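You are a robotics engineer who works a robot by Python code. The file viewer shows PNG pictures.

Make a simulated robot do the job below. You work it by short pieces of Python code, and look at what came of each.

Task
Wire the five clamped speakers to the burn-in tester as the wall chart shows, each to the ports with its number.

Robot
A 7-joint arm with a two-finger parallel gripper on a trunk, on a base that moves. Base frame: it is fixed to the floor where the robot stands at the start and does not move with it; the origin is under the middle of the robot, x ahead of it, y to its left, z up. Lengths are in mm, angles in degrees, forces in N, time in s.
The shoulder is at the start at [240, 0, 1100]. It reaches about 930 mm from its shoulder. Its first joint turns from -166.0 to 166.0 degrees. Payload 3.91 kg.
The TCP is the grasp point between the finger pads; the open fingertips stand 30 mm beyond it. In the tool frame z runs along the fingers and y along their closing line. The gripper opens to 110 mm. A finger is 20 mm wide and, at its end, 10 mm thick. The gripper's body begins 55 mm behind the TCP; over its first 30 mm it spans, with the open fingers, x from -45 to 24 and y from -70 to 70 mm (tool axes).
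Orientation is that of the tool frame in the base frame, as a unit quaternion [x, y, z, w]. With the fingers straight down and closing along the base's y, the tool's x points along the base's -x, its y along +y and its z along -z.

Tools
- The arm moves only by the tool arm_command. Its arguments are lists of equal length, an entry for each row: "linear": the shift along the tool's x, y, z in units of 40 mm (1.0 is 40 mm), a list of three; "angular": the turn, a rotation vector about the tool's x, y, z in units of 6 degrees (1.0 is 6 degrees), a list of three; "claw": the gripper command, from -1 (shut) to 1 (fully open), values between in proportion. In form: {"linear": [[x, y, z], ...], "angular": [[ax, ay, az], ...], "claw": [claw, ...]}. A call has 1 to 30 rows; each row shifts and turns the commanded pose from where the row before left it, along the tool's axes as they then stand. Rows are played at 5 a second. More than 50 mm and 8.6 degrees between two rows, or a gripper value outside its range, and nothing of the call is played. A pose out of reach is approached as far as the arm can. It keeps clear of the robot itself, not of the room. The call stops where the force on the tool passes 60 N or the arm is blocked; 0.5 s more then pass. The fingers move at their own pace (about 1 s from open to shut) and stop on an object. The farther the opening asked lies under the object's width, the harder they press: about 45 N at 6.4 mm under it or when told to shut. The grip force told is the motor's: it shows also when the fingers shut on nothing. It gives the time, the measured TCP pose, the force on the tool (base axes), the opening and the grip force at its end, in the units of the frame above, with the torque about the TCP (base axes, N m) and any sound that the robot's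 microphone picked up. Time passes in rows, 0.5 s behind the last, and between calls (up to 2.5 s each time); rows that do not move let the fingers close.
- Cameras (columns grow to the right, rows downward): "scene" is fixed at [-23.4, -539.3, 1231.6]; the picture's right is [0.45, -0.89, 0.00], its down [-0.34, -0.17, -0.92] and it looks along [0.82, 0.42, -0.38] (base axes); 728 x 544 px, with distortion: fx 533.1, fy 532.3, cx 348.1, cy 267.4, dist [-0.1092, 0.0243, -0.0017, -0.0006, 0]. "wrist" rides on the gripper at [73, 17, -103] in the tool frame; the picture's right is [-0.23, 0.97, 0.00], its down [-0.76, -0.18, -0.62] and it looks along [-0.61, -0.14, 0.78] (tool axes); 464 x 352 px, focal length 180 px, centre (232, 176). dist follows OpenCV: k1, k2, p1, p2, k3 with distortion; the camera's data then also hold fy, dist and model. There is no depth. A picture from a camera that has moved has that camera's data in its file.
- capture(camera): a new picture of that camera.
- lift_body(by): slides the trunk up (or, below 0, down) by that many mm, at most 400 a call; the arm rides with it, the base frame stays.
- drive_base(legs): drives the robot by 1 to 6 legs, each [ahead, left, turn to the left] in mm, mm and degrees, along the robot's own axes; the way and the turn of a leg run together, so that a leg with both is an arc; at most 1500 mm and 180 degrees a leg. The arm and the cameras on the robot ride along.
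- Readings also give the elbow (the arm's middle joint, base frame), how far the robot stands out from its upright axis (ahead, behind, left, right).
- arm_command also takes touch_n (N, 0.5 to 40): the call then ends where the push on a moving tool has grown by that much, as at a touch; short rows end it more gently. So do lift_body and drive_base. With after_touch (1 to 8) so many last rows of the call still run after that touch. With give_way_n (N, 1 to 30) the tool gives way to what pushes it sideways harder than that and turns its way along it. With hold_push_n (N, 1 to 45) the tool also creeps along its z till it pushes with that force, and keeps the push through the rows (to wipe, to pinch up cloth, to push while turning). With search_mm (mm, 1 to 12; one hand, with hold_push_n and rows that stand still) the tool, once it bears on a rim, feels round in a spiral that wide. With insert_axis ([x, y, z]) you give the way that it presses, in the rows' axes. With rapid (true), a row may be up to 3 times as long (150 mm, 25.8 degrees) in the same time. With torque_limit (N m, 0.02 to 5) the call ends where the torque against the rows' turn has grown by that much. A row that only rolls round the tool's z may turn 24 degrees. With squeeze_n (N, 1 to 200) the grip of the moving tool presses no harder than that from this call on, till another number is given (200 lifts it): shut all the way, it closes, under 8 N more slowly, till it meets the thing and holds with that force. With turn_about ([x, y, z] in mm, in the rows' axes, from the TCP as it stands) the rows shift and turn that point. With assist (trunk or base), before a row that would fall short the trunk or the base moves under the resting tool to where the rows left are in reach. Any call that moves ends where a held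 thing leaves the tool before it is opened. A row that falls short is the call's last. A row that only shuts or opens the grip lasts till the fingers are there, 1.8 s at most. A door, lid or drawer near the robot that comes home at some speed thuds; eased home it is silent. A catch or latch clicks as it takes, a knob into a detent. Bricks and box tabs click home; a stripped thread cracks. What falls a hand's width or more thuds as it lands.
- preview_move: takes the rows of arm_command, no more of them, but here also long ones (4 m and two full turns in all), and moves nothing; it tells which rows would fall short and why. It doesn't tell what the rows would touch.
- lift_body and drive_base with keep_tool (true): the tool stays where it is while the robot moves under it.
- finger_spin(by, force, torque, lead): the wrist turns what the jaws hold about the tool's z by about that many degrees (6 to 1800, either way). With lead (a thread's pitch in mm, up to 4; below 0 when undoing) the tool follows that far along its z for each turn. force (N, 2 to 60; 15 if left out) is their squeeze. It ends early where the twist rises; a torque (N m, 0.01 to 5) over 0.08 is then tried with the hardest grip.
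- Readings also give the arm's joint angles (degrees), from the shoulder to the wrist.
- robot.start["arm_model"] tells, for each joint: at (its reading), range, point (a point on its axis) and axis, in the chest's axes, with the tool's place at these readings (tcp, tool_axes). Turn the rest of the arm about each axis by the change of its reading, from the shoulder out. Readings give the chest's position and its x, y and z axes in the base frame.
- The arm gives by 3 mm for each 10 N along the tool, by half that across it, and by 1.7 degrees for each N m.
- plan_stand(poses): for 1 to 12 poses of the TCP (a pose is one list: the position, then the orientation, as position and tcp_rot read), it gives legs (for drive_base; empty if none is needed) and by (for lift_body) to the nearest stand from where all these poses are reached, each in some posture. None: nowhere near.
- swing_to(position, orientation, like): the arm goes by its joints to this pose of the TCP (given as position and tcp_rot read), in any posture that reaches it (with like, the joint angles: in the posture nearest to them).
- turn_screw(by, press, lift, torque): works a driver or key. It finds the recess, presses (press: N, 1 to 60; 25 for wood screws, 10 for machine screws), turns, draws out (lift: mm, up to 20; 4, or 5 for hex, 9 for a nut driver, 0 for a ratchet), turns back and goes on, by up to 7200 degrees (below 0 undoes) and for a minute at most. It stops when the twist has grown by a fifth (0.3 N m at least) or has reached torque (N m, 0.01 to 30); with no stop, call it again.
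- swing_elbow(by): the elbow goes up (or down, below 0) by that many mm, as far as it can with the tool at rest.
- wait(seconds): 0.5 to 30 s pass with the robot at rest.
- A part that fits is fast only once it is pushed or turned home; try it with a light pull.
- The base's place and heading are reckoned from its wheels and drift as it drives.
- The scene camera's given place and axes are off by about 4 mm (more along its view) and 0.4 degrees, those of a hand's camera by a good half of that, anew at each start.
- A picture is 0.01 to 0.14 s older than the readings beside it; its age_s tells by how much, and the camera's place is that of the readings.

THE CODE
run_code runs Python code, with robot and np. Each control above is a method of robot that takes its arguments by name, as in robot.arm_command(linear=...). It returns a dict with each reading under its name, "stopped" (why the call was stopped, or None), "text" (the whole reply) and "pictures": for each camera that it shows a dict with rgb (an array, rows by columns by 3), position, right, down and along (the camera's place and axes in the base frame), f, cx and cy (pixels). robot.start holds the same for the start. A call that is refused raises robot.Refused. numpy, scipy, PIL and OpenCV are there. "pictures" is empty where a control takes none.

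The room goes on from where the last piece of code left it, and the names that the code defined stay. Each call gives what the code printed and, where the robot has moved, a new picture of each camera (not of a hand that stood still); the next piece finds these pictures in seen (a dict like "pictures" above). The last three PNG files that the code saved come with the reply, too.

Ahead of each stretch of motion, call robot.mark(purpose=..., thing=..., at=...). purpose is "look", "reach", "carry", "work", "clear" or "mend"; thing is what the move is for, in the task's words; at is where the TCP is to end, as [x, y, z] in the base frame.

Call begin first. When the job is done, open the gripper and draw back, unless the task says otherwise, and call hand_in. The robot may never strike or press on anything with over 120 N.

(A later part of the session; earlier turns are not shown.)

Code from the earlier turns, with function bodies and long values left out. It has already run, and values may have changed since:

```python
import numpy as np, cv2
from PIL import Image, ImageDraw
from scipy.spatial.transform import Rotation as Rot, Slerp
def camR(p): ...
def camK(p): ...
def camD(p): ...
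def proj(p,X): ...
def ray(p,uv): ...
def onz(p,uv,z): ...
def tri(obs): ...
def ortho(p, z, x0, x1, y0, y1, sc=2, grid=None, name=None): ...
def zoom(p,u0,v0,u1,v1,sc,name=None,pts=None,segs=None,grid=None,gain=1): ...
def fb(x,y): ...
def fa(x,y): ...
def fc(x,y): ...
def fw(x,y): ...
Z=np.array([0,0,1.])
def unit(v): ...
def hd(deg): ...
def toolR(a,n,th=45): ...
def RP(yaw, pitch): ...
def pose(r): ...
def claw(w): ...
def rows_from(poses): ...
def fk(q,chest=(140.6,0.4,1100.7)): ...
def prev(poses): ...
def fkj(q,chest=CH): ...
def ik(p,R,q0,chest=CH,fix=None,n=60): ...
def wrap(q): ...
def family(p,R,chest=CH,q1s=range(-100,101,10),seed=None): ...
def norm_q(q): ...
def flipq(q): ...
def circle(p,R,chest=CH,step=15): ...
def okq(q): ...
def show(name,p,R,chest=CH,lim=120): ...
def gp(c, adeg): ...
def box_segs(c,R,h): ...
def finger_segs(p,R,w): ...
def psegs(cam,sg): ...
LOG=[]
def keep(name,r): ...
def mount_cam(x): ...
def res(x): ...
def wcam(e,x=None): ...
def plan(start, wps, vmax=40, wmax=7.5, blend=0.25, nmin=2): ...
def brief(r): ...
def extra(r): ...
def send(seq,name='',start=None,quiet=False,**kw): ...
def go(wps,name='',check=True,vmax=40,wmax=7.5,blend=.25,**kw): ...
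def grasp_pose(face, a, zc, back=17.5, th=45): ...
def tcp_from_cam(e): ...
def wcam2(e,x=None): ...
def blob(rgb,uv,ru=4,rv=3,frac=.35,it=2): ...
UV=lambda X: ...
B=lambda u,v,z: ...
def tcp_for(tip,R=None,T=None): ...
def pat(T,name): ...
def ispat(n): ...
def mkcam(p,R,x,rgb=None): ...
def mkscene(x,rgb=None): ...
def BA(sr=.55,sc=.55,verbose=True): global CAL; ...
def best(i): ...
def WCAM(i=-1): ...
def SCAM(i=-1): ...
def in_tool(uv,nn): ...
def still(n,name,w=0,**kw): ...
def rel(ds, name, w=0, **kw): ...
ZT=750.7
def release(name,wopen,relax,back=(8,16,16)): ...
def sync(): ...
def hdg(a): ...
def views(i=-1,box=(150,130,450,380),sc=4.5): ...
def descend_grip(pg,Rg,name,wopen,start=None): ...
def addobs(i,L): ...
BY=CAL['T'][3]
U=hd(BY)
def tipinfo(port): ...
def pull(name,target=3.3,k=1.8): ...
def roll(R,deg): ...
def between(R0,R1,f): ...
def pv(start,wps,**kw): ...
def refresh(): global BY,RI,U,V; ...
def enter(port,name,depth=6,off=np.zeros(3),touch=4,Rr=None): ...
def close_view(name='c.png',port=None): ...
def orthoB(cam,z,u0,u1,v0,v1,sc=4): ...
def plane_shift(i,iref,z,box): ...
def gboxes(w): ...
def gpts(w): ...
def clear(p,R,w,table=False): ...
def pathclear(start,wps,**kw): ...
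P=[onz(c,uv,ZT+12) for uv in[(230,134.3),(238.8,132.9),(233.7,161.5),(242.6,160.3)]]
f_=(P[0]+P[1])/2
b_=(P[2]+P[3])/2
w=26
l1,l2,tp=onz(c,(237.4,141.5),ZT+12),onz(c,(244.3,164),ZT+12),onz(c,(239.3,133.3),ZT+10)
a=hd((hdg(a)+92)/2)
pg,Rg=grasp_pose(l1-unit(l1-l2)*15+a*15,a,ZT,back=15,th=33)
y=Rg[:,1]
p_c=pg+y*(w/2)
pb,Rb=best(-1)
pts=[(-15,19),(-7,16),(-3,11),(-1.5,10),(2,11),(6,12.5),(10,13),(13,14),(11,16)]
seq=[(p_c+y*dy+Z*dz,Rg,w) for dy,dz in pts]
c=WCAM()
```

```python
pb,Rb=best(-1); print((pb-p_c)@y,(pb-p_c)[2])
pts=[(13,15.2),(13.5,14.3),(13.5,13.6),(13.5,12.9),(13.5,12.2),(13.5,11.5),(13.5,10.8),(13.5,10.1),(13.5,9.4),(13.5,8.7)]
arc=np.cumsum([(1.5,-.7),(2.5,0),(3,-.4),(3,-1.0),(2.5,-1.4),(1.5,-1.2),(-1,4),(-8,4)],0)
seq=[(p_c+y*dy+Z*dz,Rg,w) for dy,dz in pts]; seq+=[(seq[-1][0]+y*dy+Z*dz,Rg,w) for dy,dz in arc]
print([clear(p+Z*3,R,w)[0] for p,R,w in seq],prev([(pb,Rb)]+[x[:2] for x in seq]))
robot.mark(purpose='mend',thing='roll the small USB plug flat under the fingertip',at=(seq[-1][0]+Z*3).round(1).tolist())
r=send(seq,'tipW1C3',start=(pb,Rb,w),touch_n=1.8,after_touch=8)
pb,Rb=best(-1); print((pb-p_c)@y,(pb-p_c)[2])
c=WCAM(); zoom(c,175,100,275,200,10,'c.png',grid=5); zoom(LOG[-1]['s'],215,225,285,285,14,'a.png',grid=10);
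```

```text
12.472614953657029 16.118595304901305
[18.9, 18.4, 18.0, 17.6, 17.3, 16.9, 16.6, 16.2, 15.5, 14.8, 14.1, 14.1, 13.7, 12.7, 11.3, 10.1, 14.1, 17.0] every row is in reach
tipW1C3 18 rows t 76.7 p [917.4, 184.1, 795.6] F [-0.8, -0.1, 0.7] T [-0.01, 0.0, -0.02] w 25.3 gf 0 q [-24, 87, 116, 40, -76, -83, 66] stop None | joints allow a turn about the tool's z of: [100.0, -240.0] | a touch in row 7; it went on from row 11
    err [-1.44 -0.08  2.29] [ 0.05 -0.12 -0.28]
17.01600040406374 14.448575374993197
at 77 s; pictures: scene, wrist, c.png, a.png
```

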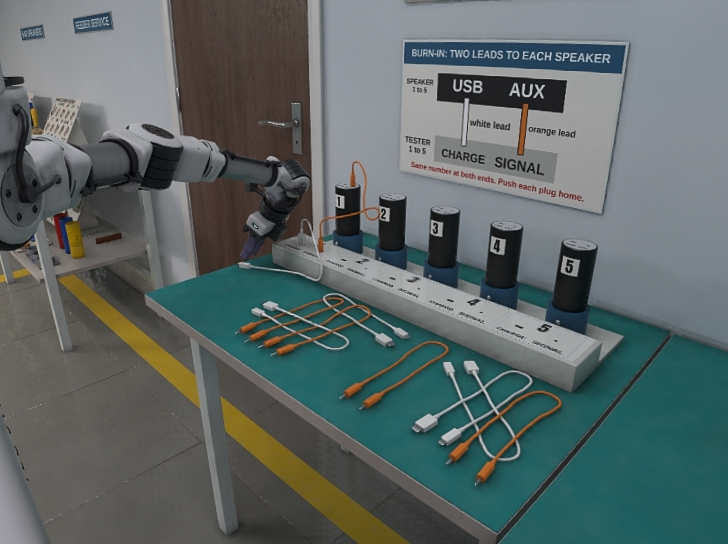

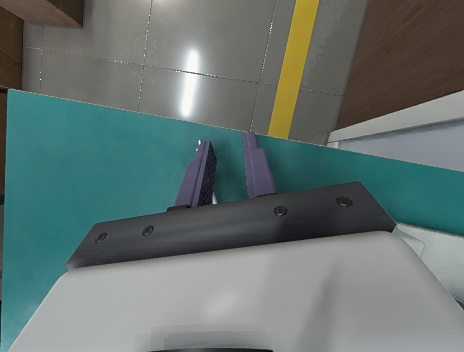

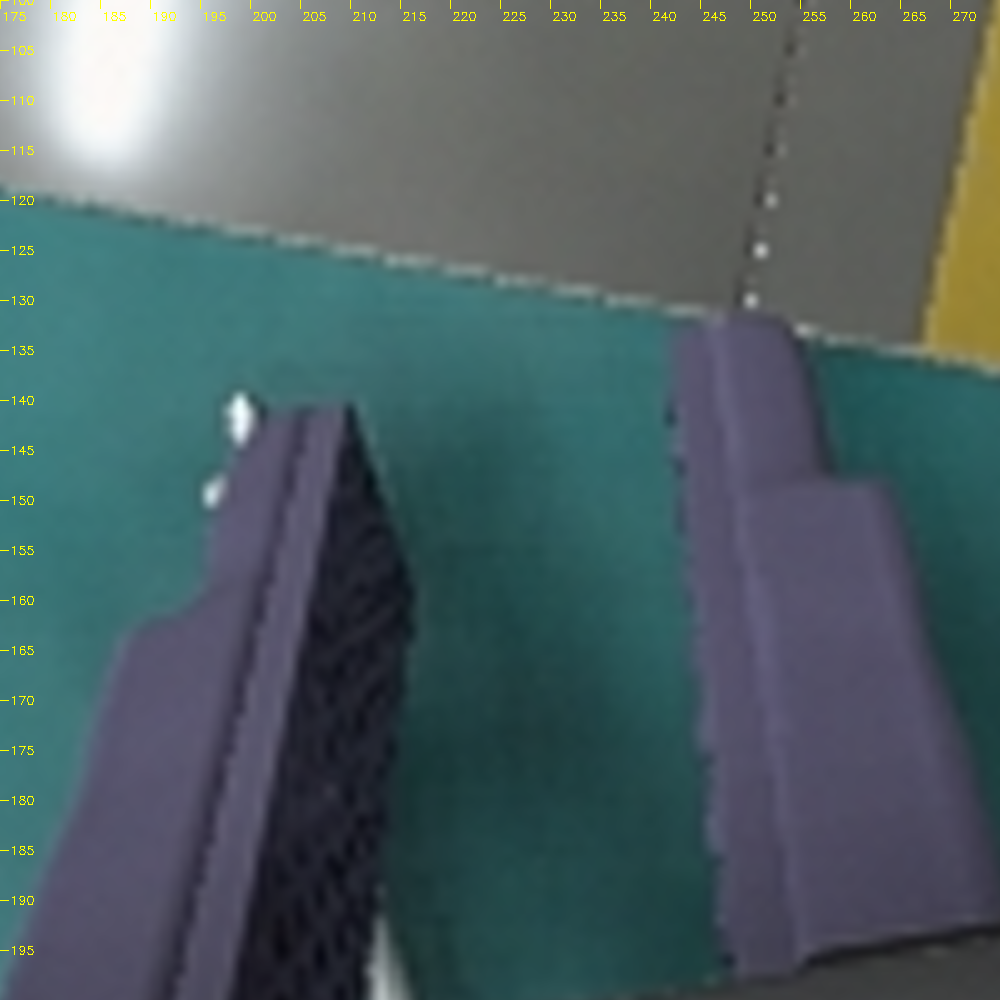

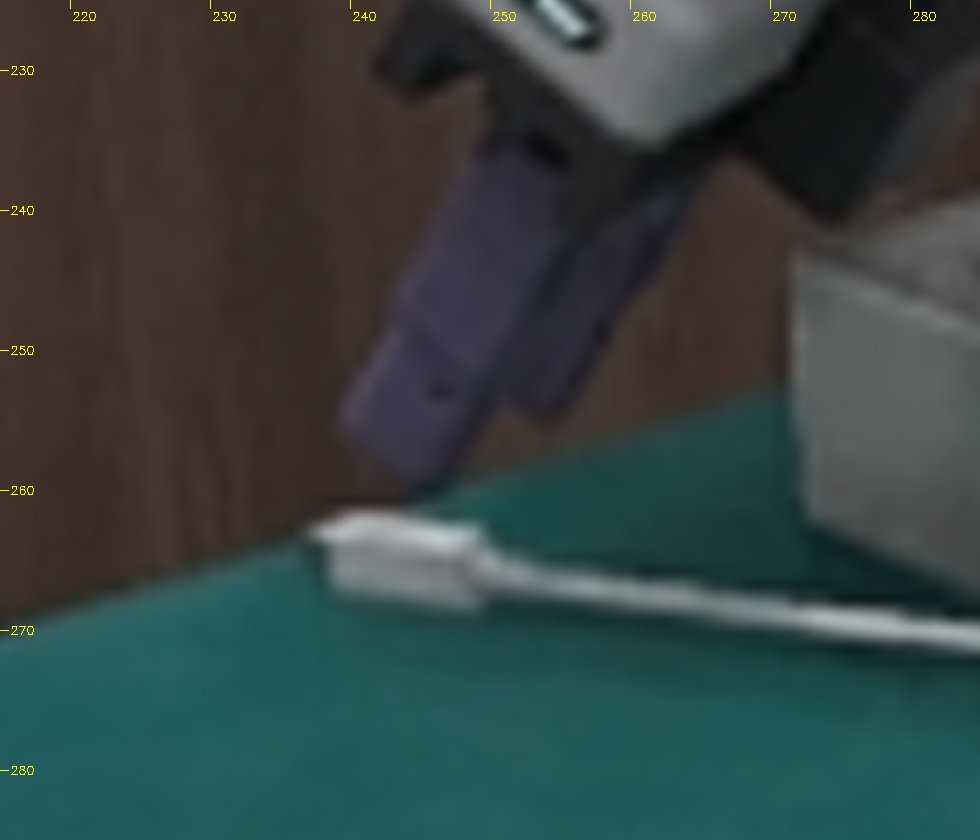

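```python
print([(i,e_['name']) for i,e_ in enumerate(LOG)][24:])
i_=29
zoom(LOG[i_]['w'],0,0,260,230,4.5,'a.png',grid=10)
sp=np.array([(301,229),(301,222),(303.5,218.7),(307,220),(309,224),(311,230),(314,242),(318,256),(320.7,264),(321.2,270),(320.2,276),(316.5,279.7),(312,279.3),(308,277.5),(297,272.5),(285,270.3),(270,268.5),(252,265.5)])
zoom(LOG[i_]['s'],230,205,340,295,11,'b.png',grid=10,pts=sp);
```

```text
[(24, 'gripW1A'), (25, 'aboveCH1'), (26, 'insCH1'), (27, 'pushCH1'), (28, 'pullCH1'), (29, 'pullCH1'), (30, 'release'), (31, 'nearW1C'), (32, 'tipW1C'), (33, 'liftfinger'), (34, 'tipW1C2'), (35, 'tipW1C3')]
at 77 s; pictures: a.png, b.png
```

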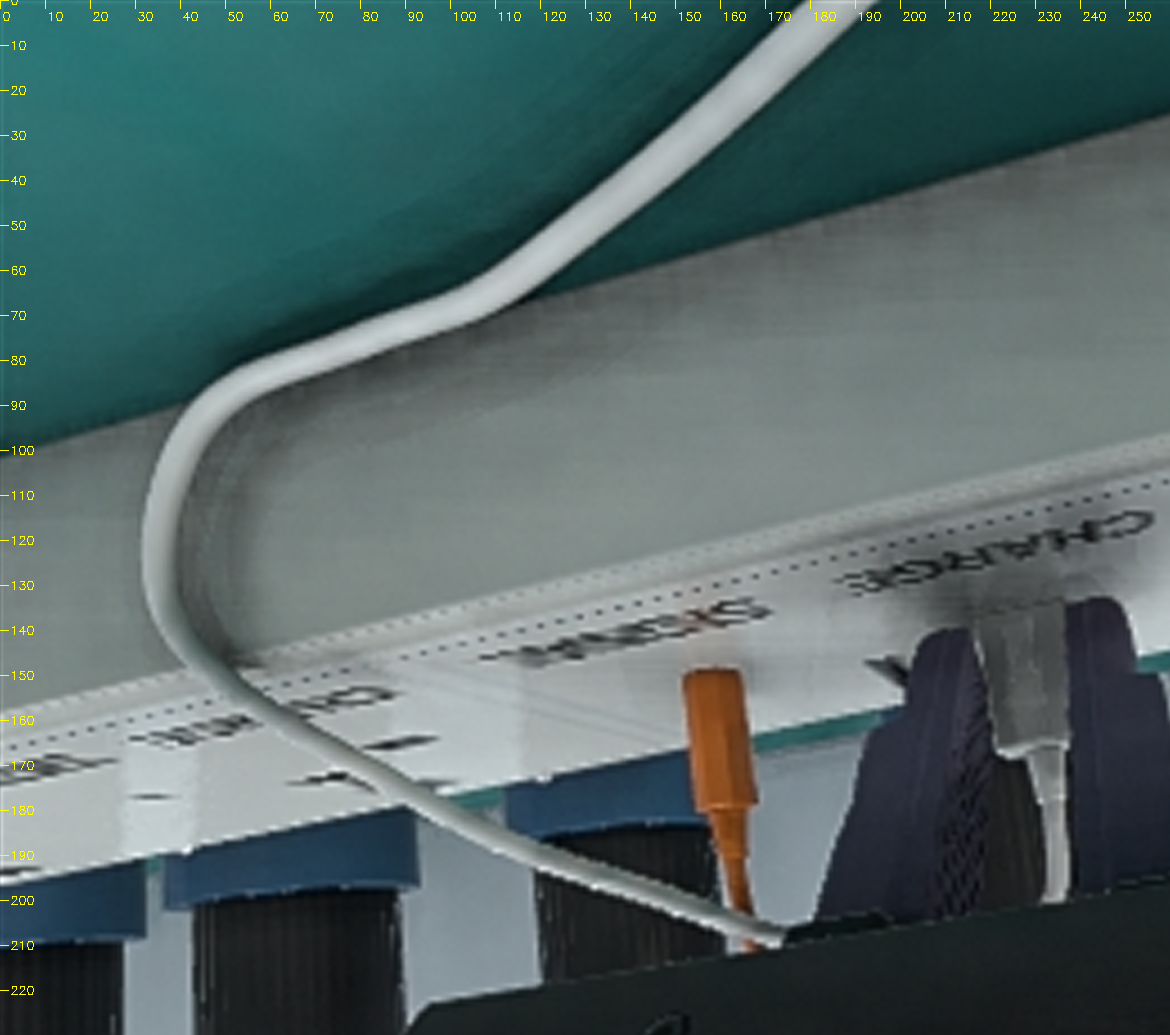

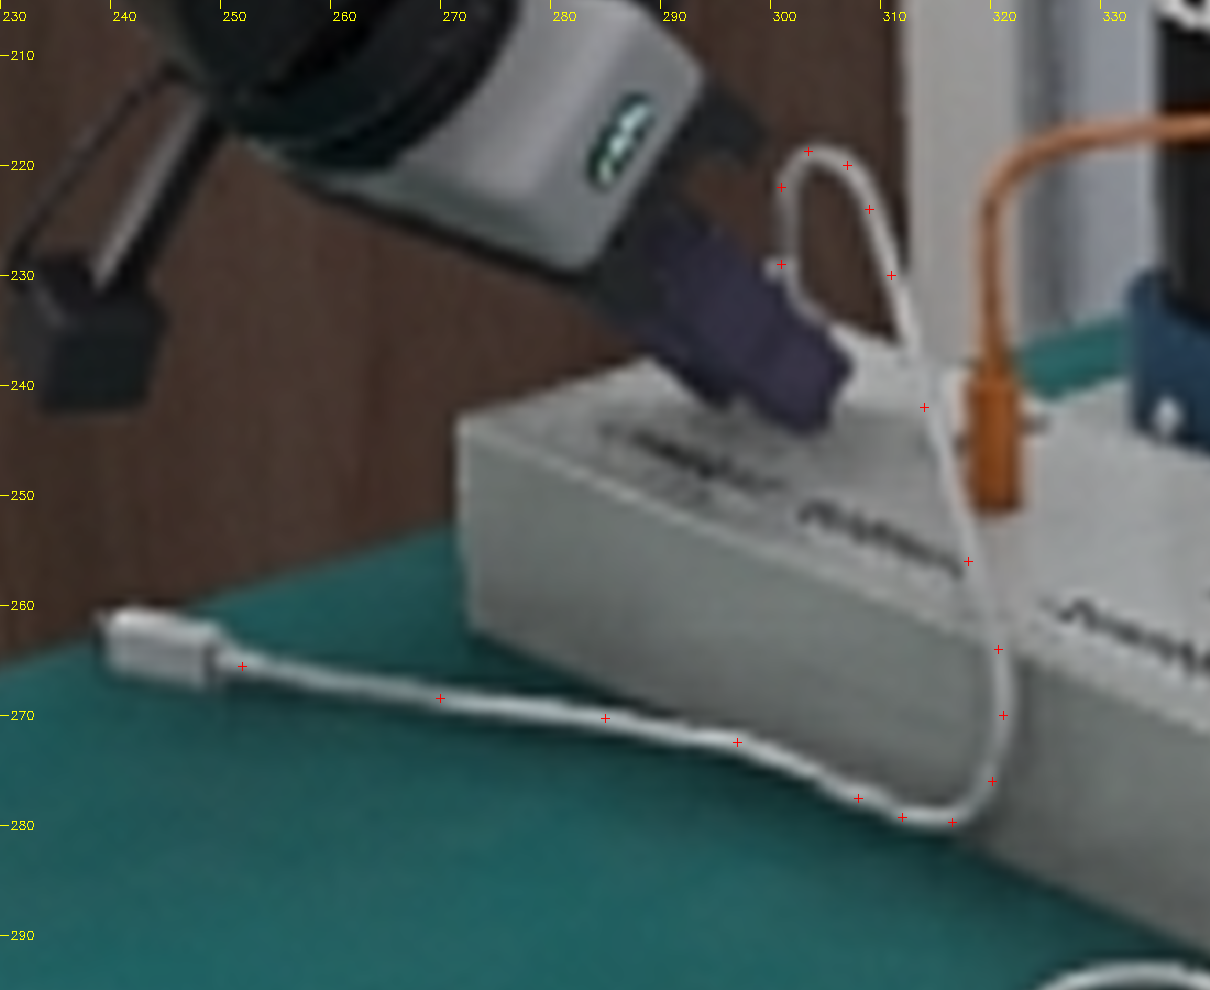

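```python
wp=np.array([(174,208.5),(150,201),(120,190.5),(95,180),(70,165),(50,151),(40,140),(35.5,127),(36,112),(40,98),(47,89),(60,82),(85,74),(105,66.5),(130,49),(160,26),(187,0)])
cw,cs_=WCAM(29),SCAM(29)
t=np.r_[0,np.cumsum(np.linalg.norm(np.diff(sp,axis=0),axis=1))]; tt=np.linspace(0,t[-1],400); sd=np.c_[np.interp(tt,t,sp[:,0]),np.interp(tt,t,sp[:,1])]
C=[]
for uv in wp:
    d=ray(cw,uv); L=np.linspace(40,260,900); X=cw['position']+L[:,None]*d; pr_=proj(cs_,X)
    D=np.linalg.norm(pr_[:,None]-sd[None,40:],axis=2).min(1)+(X[:,2]<ZT-2)*50; k=D.argmin(); C.append(X[k]); print(uv,UV(X[k]),round(D[k],2))
```

```text
[174.  208.5] [881.07 341.06 855.61] 0.14
[150. 201.] [872.95 326.59 847.12] 0.09
[120.  190.5] [863.52 309.91 836.47] 0.07
[ 95. 180.] [856.6  296.71 826.88] 0.08
[ 70. 165.] [850.69 283.62 814.39] 0.07
[ 50. 151.] [846.87 272.51 802.91] 0.05
[ 40. 140.] [844.84 267.26 794.4 ] 0.02
[ 35.5 127. ] [843.52 265.62 784.99] 0.16
[ 36. 112.] [842.77 267.39 774.62] 0.17
[40. 98.] [841.44 272.92 766.24] 0.05
[47. 89.] [841.81 278.39 760.68] 0.0
[60. 82.] [842.85 287.9  757.27] 0.06
[85. 74.] [847.25 303.46 752.35] 0.04
[105.   66.5] [842.7  323.8  755.91] 0.04
[130.  49.] [832.39 350.21 760.24] 0.08
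[160.  26.] [826.68 372.95 758.51] 0.01
[187.   0.] [820.25 391.36 756.91] 0.04
at 77 s; pictures: none, as the robot has not moved
```

```python
tp2=onz(c,(199,139.3),ZT+10); print(tp,tp2,onz(c,(195.5,149),ZT+12),onz(c,(213.5,195),ZT+6))
a=hd(97); face=tp2-a*7; pg,Rg=grasp_pose(face,a,ZT+4.5,back=16,th=33); pb,Rb=best(-1); print(pb-pg)
robot.mark(purpose='mend',thing='grip the small USB plug to lay it flat',at=pg.round(1).tolist())
d=(pb-pg)*[1,1,0]
seq=[(pg+d*.7+Z*11,Rg,26),(pg+d*.3+Z*11,Rg,26),(pg+Z*9,Rg,26),(pg+Z*4,Rg,24),(pg,Rg,22),(pg,Rg,0),(pg,Rg,0)]
print([clear(p,R,max(w,9))[0] for p,R,w in seq])
r=send(seq,'thinW1C',start=(pb,Rb,26))
c=WCAM(); zoom(c,185,100,285,200,10,'c.png',grid=5); zoom(LOG[-1]['s'],215,225,285,285,14,'a.png',grid=10);
```

```text
[888.69 212.13 760.7 ] [889.4  211.51 760.7 ] [885.38 203.16 762.7 ] [894.18 158.03 756.7 ]
[24.19  3.14  9.95]
[18.3, 18.6, 17.7, 13.1, 9.7, 9.7, 9.7]
thinW1C 7 rows t 78.6 p [893.7, 179.7, 785.8] F [-0.3, -0.6, -0.6] T [0.01, -0.01, -0.04] w 7.5 gf 45 q [-28, 87, 115, 48, -76, -85, 59] stop None | mean force: [0.18, 0.4, 0.18] | joints allow a turn about the tool's z of: [110.0, -230.0]
    err [ 0.52 -1.09 -0.01] [ 0.08 -0.06  0.08]
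at 79 s; pictures: scene, wrist, c.png, a.png
```

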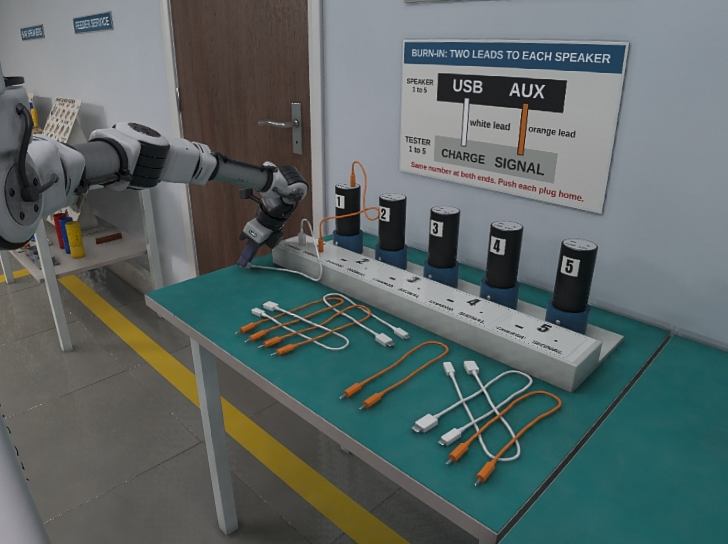

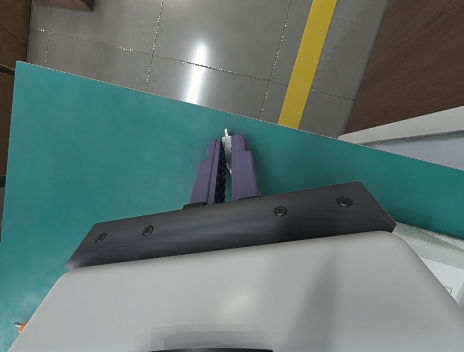

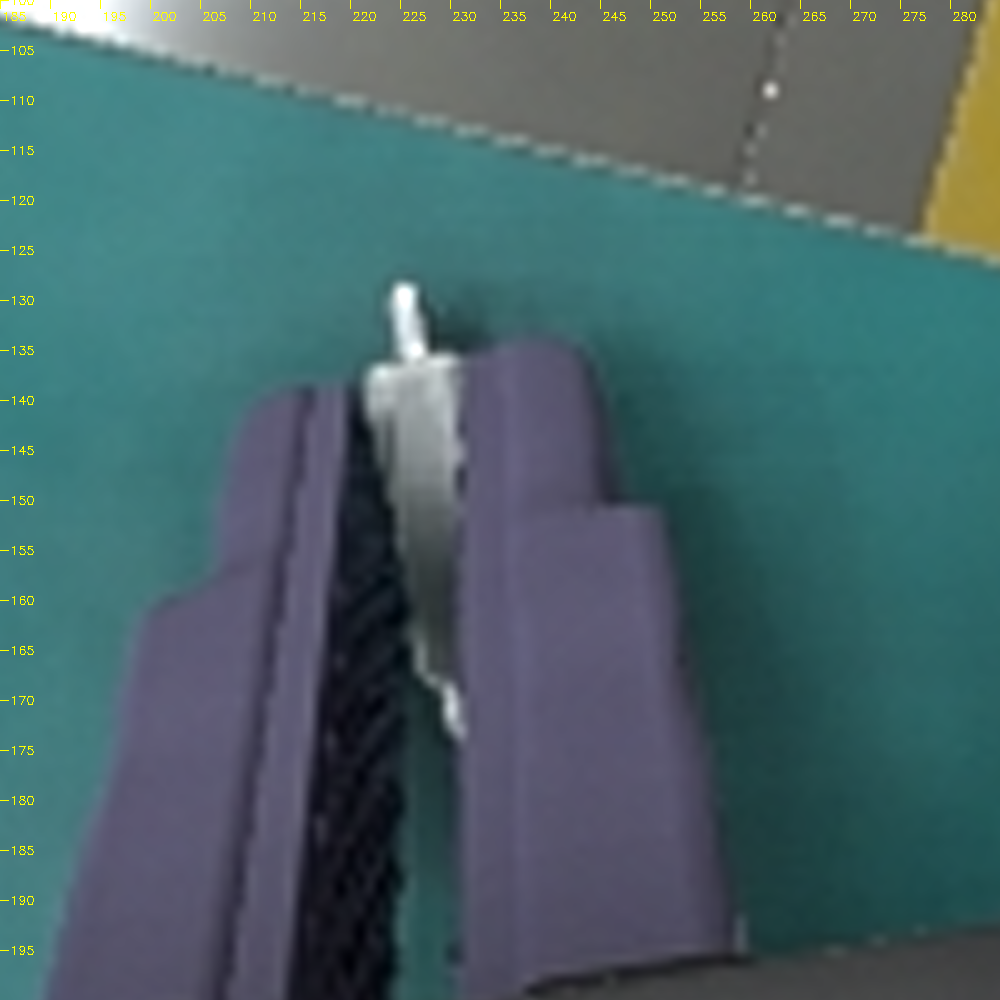

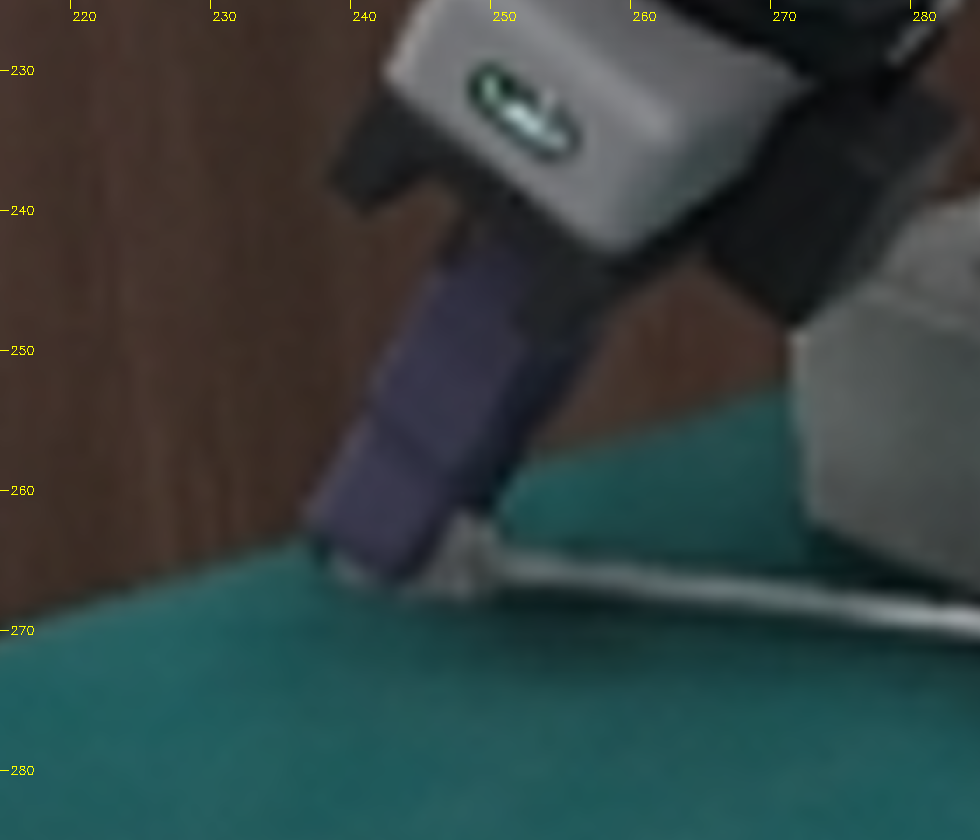

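```python
pb,Rb=best(-1); piv_w=pb+Rb@np.array([-10,4,30.])-Z*4.5+a*3; piv=Rb.T@(piv_w-pb)
a2=hd(BY+152); R2=toolR(a2,Z,33); y2=R2[:,1]
R3=Rot.from_rotvec(np.radians(28)*np.cross(Z,y2)).as_matrix()@R2; print(-R3[:,2]@y2)
tgt=B(660,385,ZT+2.8); p3=tgt-R3@piv
Rm=between(Rb,R3,.55)
wps=[(pb+Z*14-U*12,between(Rb,R3,.1),0),(B(705,430,ZT+25)-Rm@piv,Rm,0),(p3+Z*12,R3,0),(p3,R3,0)]
print(pathclear((pb,Rb,8),wps),clear(p3,R3,16,table=True))
robot.mark(purpose='mend',thing='lay the small USB plug flat on the free bench',at=p3.round(1).tolist())
sync(); r=go(wps,'layW1C',vmax=30)
pb,Rb=best(-1); print(UV(pb+Rb@piv),clear(pb,Rb,16,table=True))
views()
```

```text
0.3937319821958688
(9, 0, (19.6, 'tester', np.str_('lug'))) (0.2, 'table', np.str_('tipR'))
layW1C 9 rows t 80.9 p [764.9, 153.4, 786.9] F [0.4, 0.7, -0.9] T [-0.04, -0.03, 0.04] w 7.5 gf 45 q [-32, 86, 115, 46, -106, -112, 43] stop None | joints allow a turn about the tool's z of: [130.0, -220.0]
    err [-0.62 -0.62  0.52] [-0.12 -0.06  0.19]
[659.43 384.38 754.72] (1.4, 'table', np.str_('tipR'))
at 81 s; pictures: scene, wrist, a.png, b.png
```

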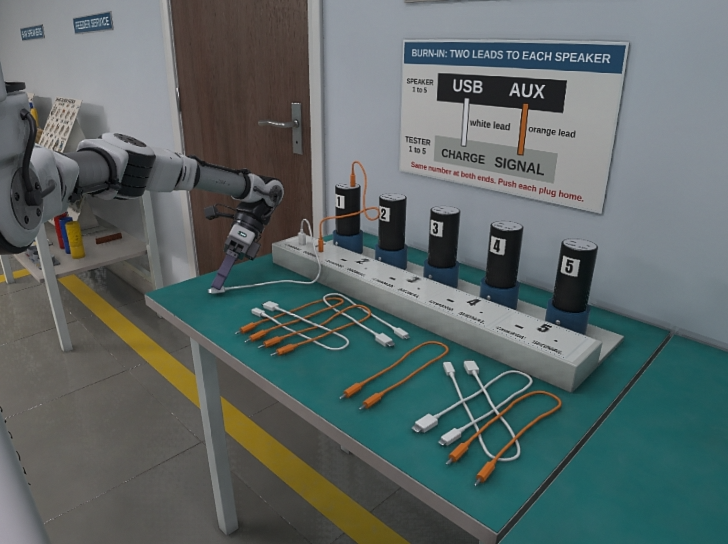

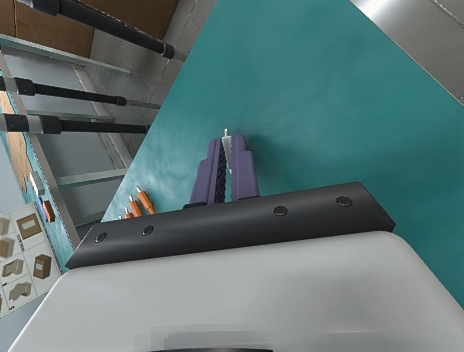

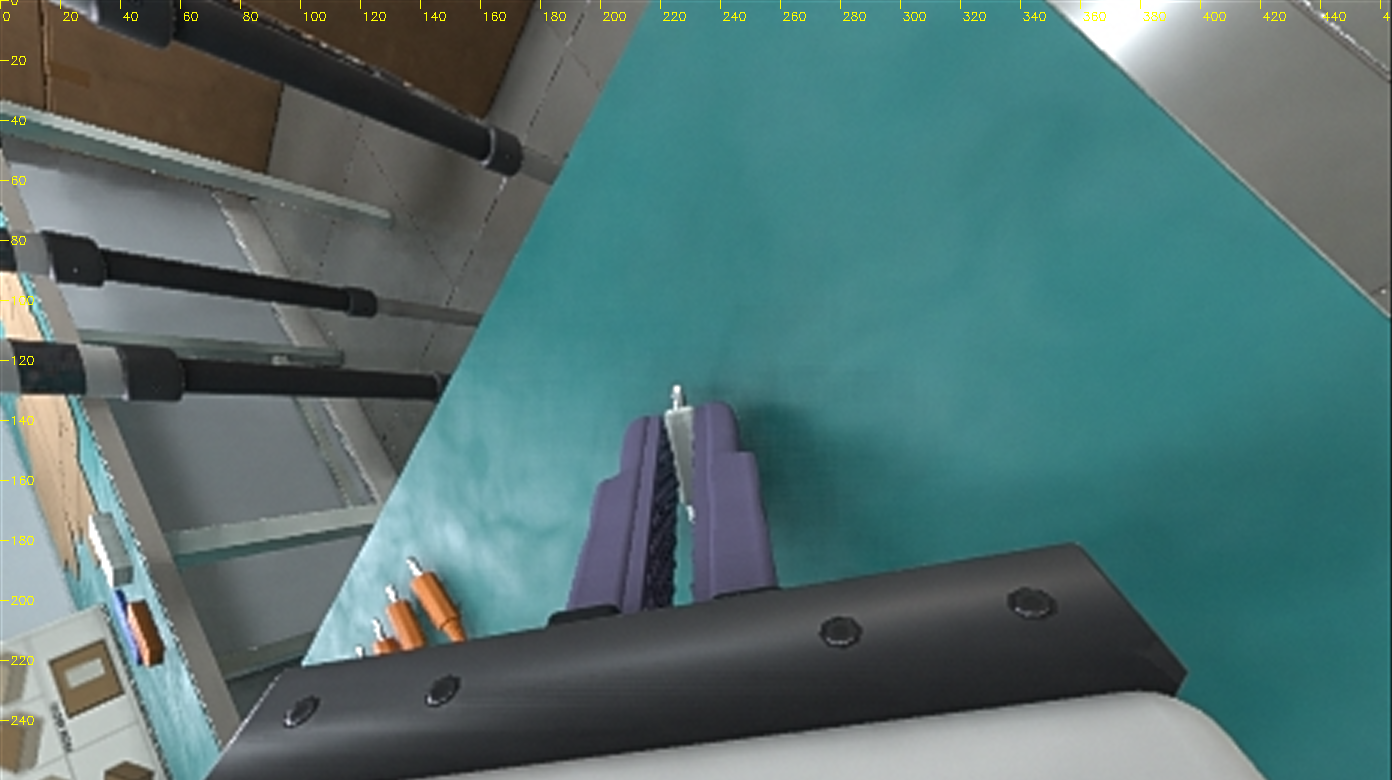

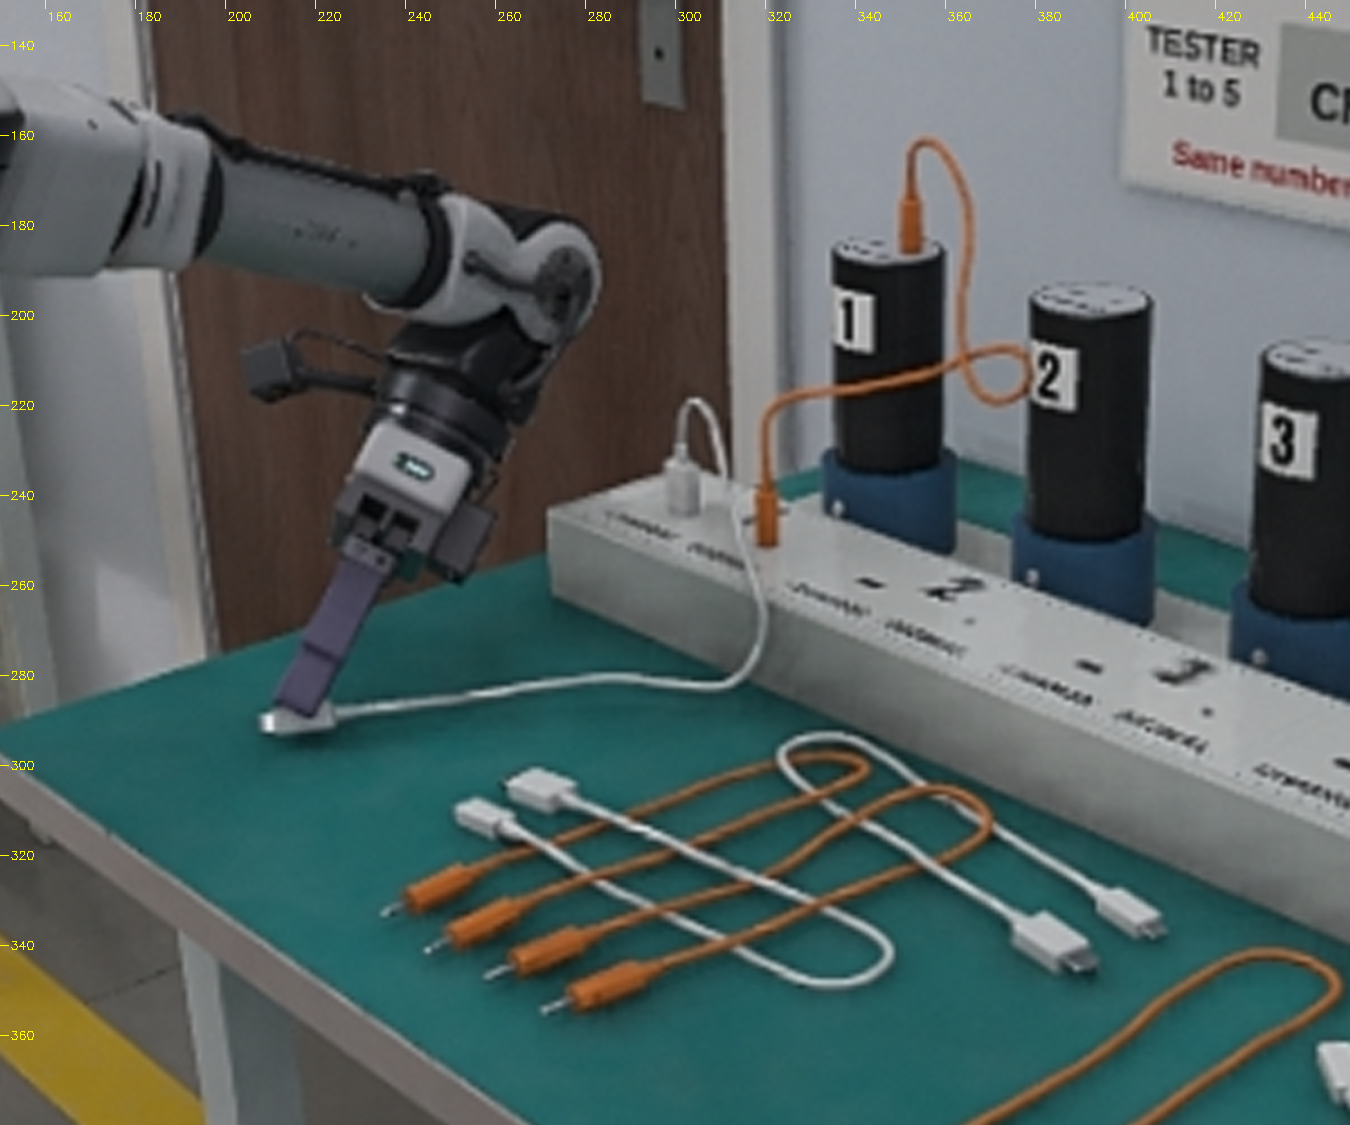

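```python
pw=pb+Rb@piv; pg,Rg=grasp_pose(pw+y2*5+a2*13,a2,ZT,back=17.5,th=42)
seq=[(pb,Rb,16)]+plan((pb,Rb,16),[(pb+Z*12+y2*4,between(Rb,Rg,.15),24),(pg+Z*20,Rg,24)],vmax=15,wmax=7)
print(prev([(pb,Rb)]+[x[:2] for x in seq]),[clear(p,R,w,table=True)[0] for p,R,w in seq])
r=send(seq,'dropW1C',start=(pb,Rb,0))
c=WCAM(); zoom(c,185,100,285,200,10,'c.png',grid=5); zoom(LOG[-1]['s'],190,255,260,315,14,'a.png',grid=10);
```

```text
every row is in reach [1.4, 6.0, 12.4, 14.3, 16.4, 18.5, 19.7, 20.0]
dropW1C 8 rows t 83.4 p [764.7, 144.2, 798.7] F [0.6, -0.5, -0.4] T [-0.04, 0.02, 0.01] w 23.7 gf 0 q [-34, 95, 122, 68, -96, -103, 16] stop None | joints allow a turn about the tool's z of: [150.0, -190.0]
    err [ 1.46  0.53 -0.99] [-0.18  0.01 -0.46]
at 83 s; pictures: scene, wrist, c.png, a.png
```

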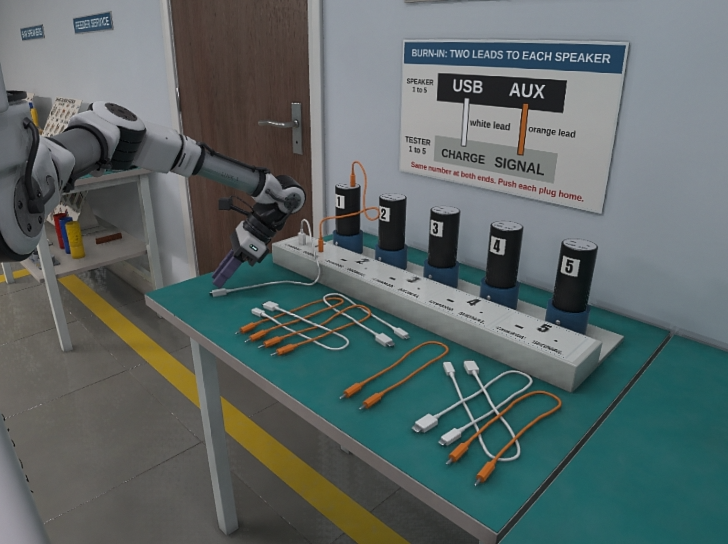

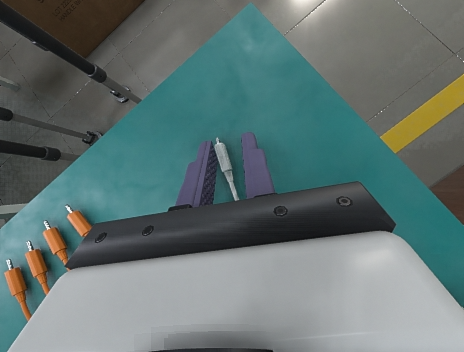

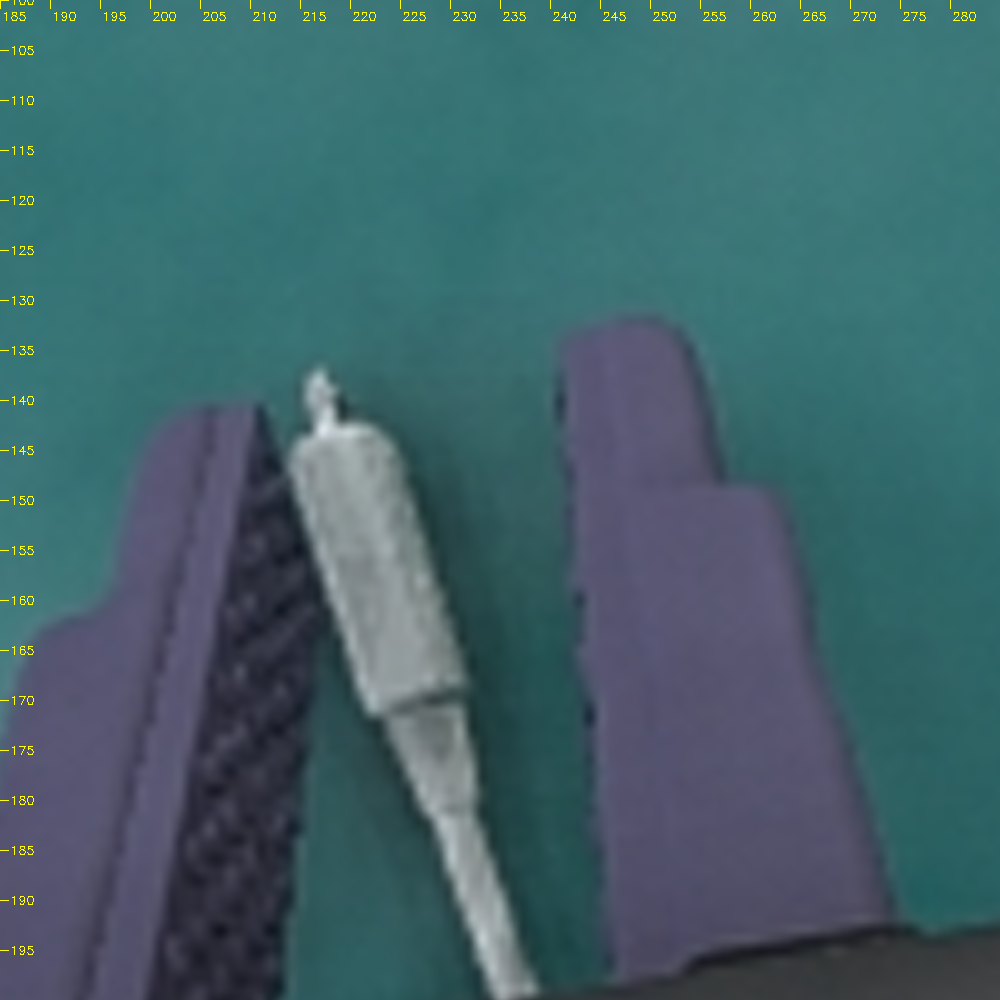

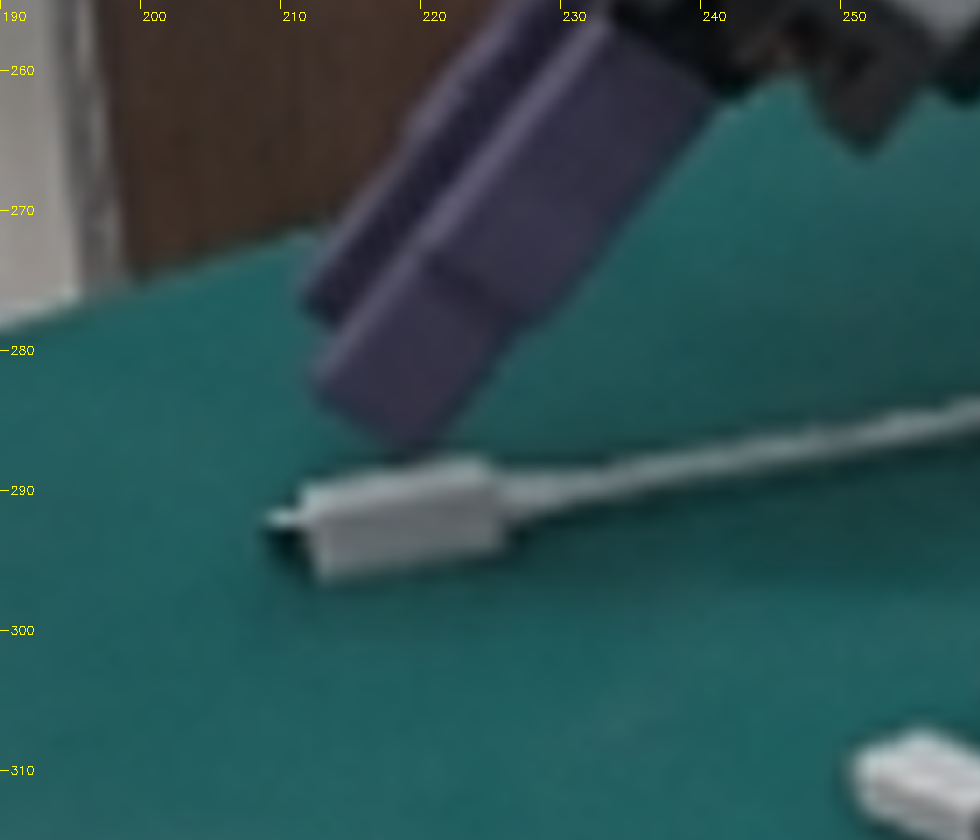

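```python
l1,l2=onz(c,(214,144.6),ZT+11.5),onz(c,(221.6,171.3),ZT+11.5); a=unit((l1-l2)*[1,1,0]); print(l1,l2,hdg(a),np.linalg.norm(l1-l2))
w=24; pg,Rg=grasp_pose(l1,a,ZT,back=14,th=42); y=Rg[:,1]; p_c=pg+y*(w/2)
pb,Rb=best(-1); print((pb-p_c)@y,(pb-p_c)[2])
pts=[(-3,15),(-3,9),(-2.5,5.5),(0,5.3),(1.8,5.5),(3.2,7.9),(5.1,9.8),(7.5,11.3),(10.2,12.2),(13,12.4),(15.5,12.2)]
seq=[(p_c+y*dy+Z*dz,Rg,w) for dy,dz in pts]
robot.mark(purpose='mend',thing='tip the small USB plug flat',at=seq[-1][0].round(1).tolist())
r=send(seq,'tipW1C4',start=(pb,Rb,w))
pb,Rb=best(-1); print((pb-p_c)@y,(pb-p_c)[2])
c=WCAM(); zoom(c,185,100,285,200,10,'c.png',grid=5); zoom(LOG[-1]['s'],190,255,260,315,14,'a.png',grid=10);
```

```text
[734.2  154.91 762.2 ] [754.1 137.8 762.2] 139.31430403299478 26.238849873530885
-0.2285169543806544 19.2898677174569
tipW1C4 11 rows t 85.8 p [772.2, 157.1, 791.7] F [0.6, 0.8, 0.2] T [0.01, -0.01, -0.01] w 23.7 gf 0 q [-32, 92, 122, 60, -96, -104, 16] stop None | joints allow a turn about the tool's z of: [150.0, -190.0]
    err [-0.13 -1.29 -0.19] [0.24 0.04 0.1 ]
14.69934828079072 12.668763017341348
at 86 s; pictures: scene, wrist, c.png, a.png
```

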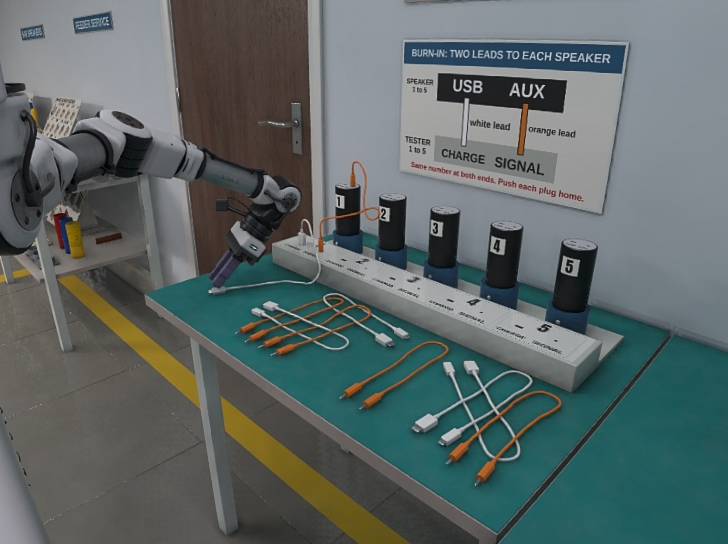

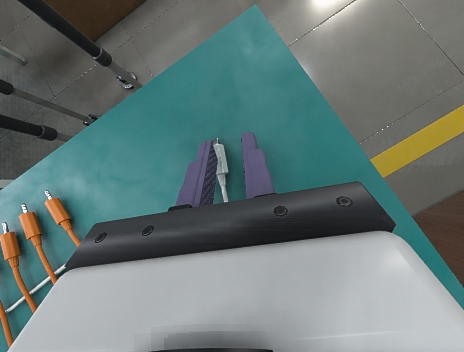

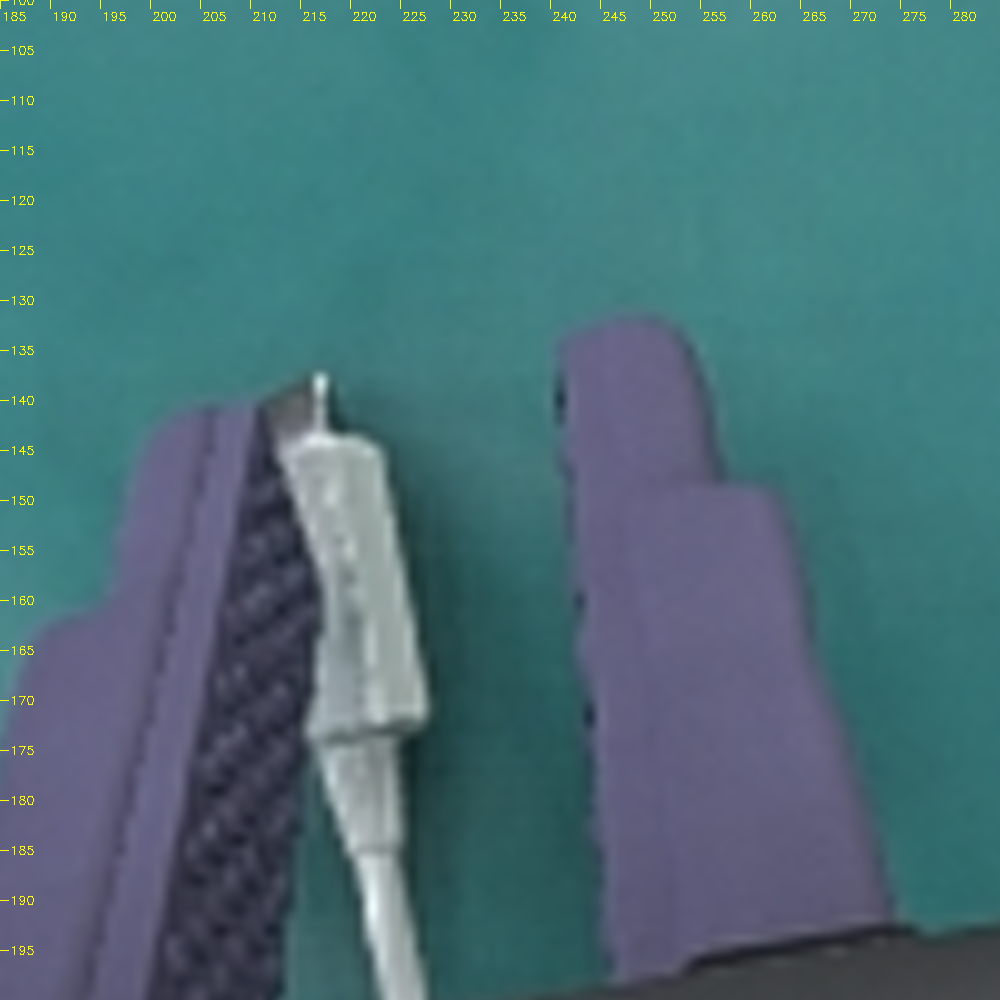

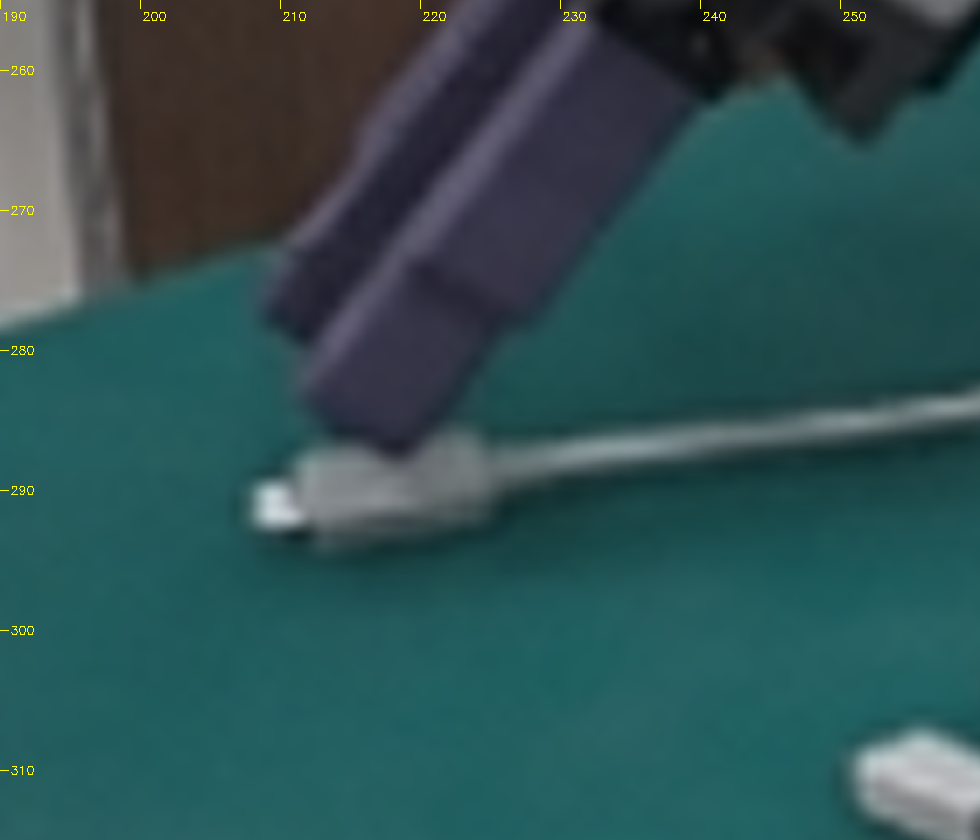

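```python
r=robot.wait(seconds=1.0); keep('wait',r); print(brief(r))
c=WCAM(); 
def plug_segs(cen,a,roll_deg,L=26,W=12,H=8,tip=(7,8.3,2.5)):
    y_=np.cross(a,Z); Rr=Rot.from_rotvec(np.radians(roll_deg)*np.cross(Z,y_)).as_matrix()@np.array([a,y_,Z]).T   # roll 0: standing, 90: flat
    return box_segs(cen,Rr,np.array([L/2,H/2,W/2]))+box_segs(cen+a*(L/2+tip[0]/2),Rr,np.array([tip[0]/2,tip[2]/2,tip[1]/2]))
cen=onz(c,(218.8,158.5),ZT+7); a_=unit((onz(c,(222.7,144),ZT+9)-onz(c,(227.7,172),ZT+9))*[1,1,0]); print(cen,hdg(a_))
ims=[zoom(c,200,130,240,190,12,segs=psegs(c,plug_segs(cen,a_,ro)) if ro else None) for ro in(0,35,50)]
Image.fromarray(np.hstack(ims)).save('a.png')
```

```text
t 86.9 p [772.1, 157.1, 791.7] F [-0.6, -0.3, -0.9] T [-0.03, -0.03, 0.02] w 23.7 gf 0 q [-32, 92, 122, 60, -96, -104, 16] stop None
[753.26 157.71 757.7 ] 139.89472137018703
at 87 s; pictures: scene, wrist, a.png
```

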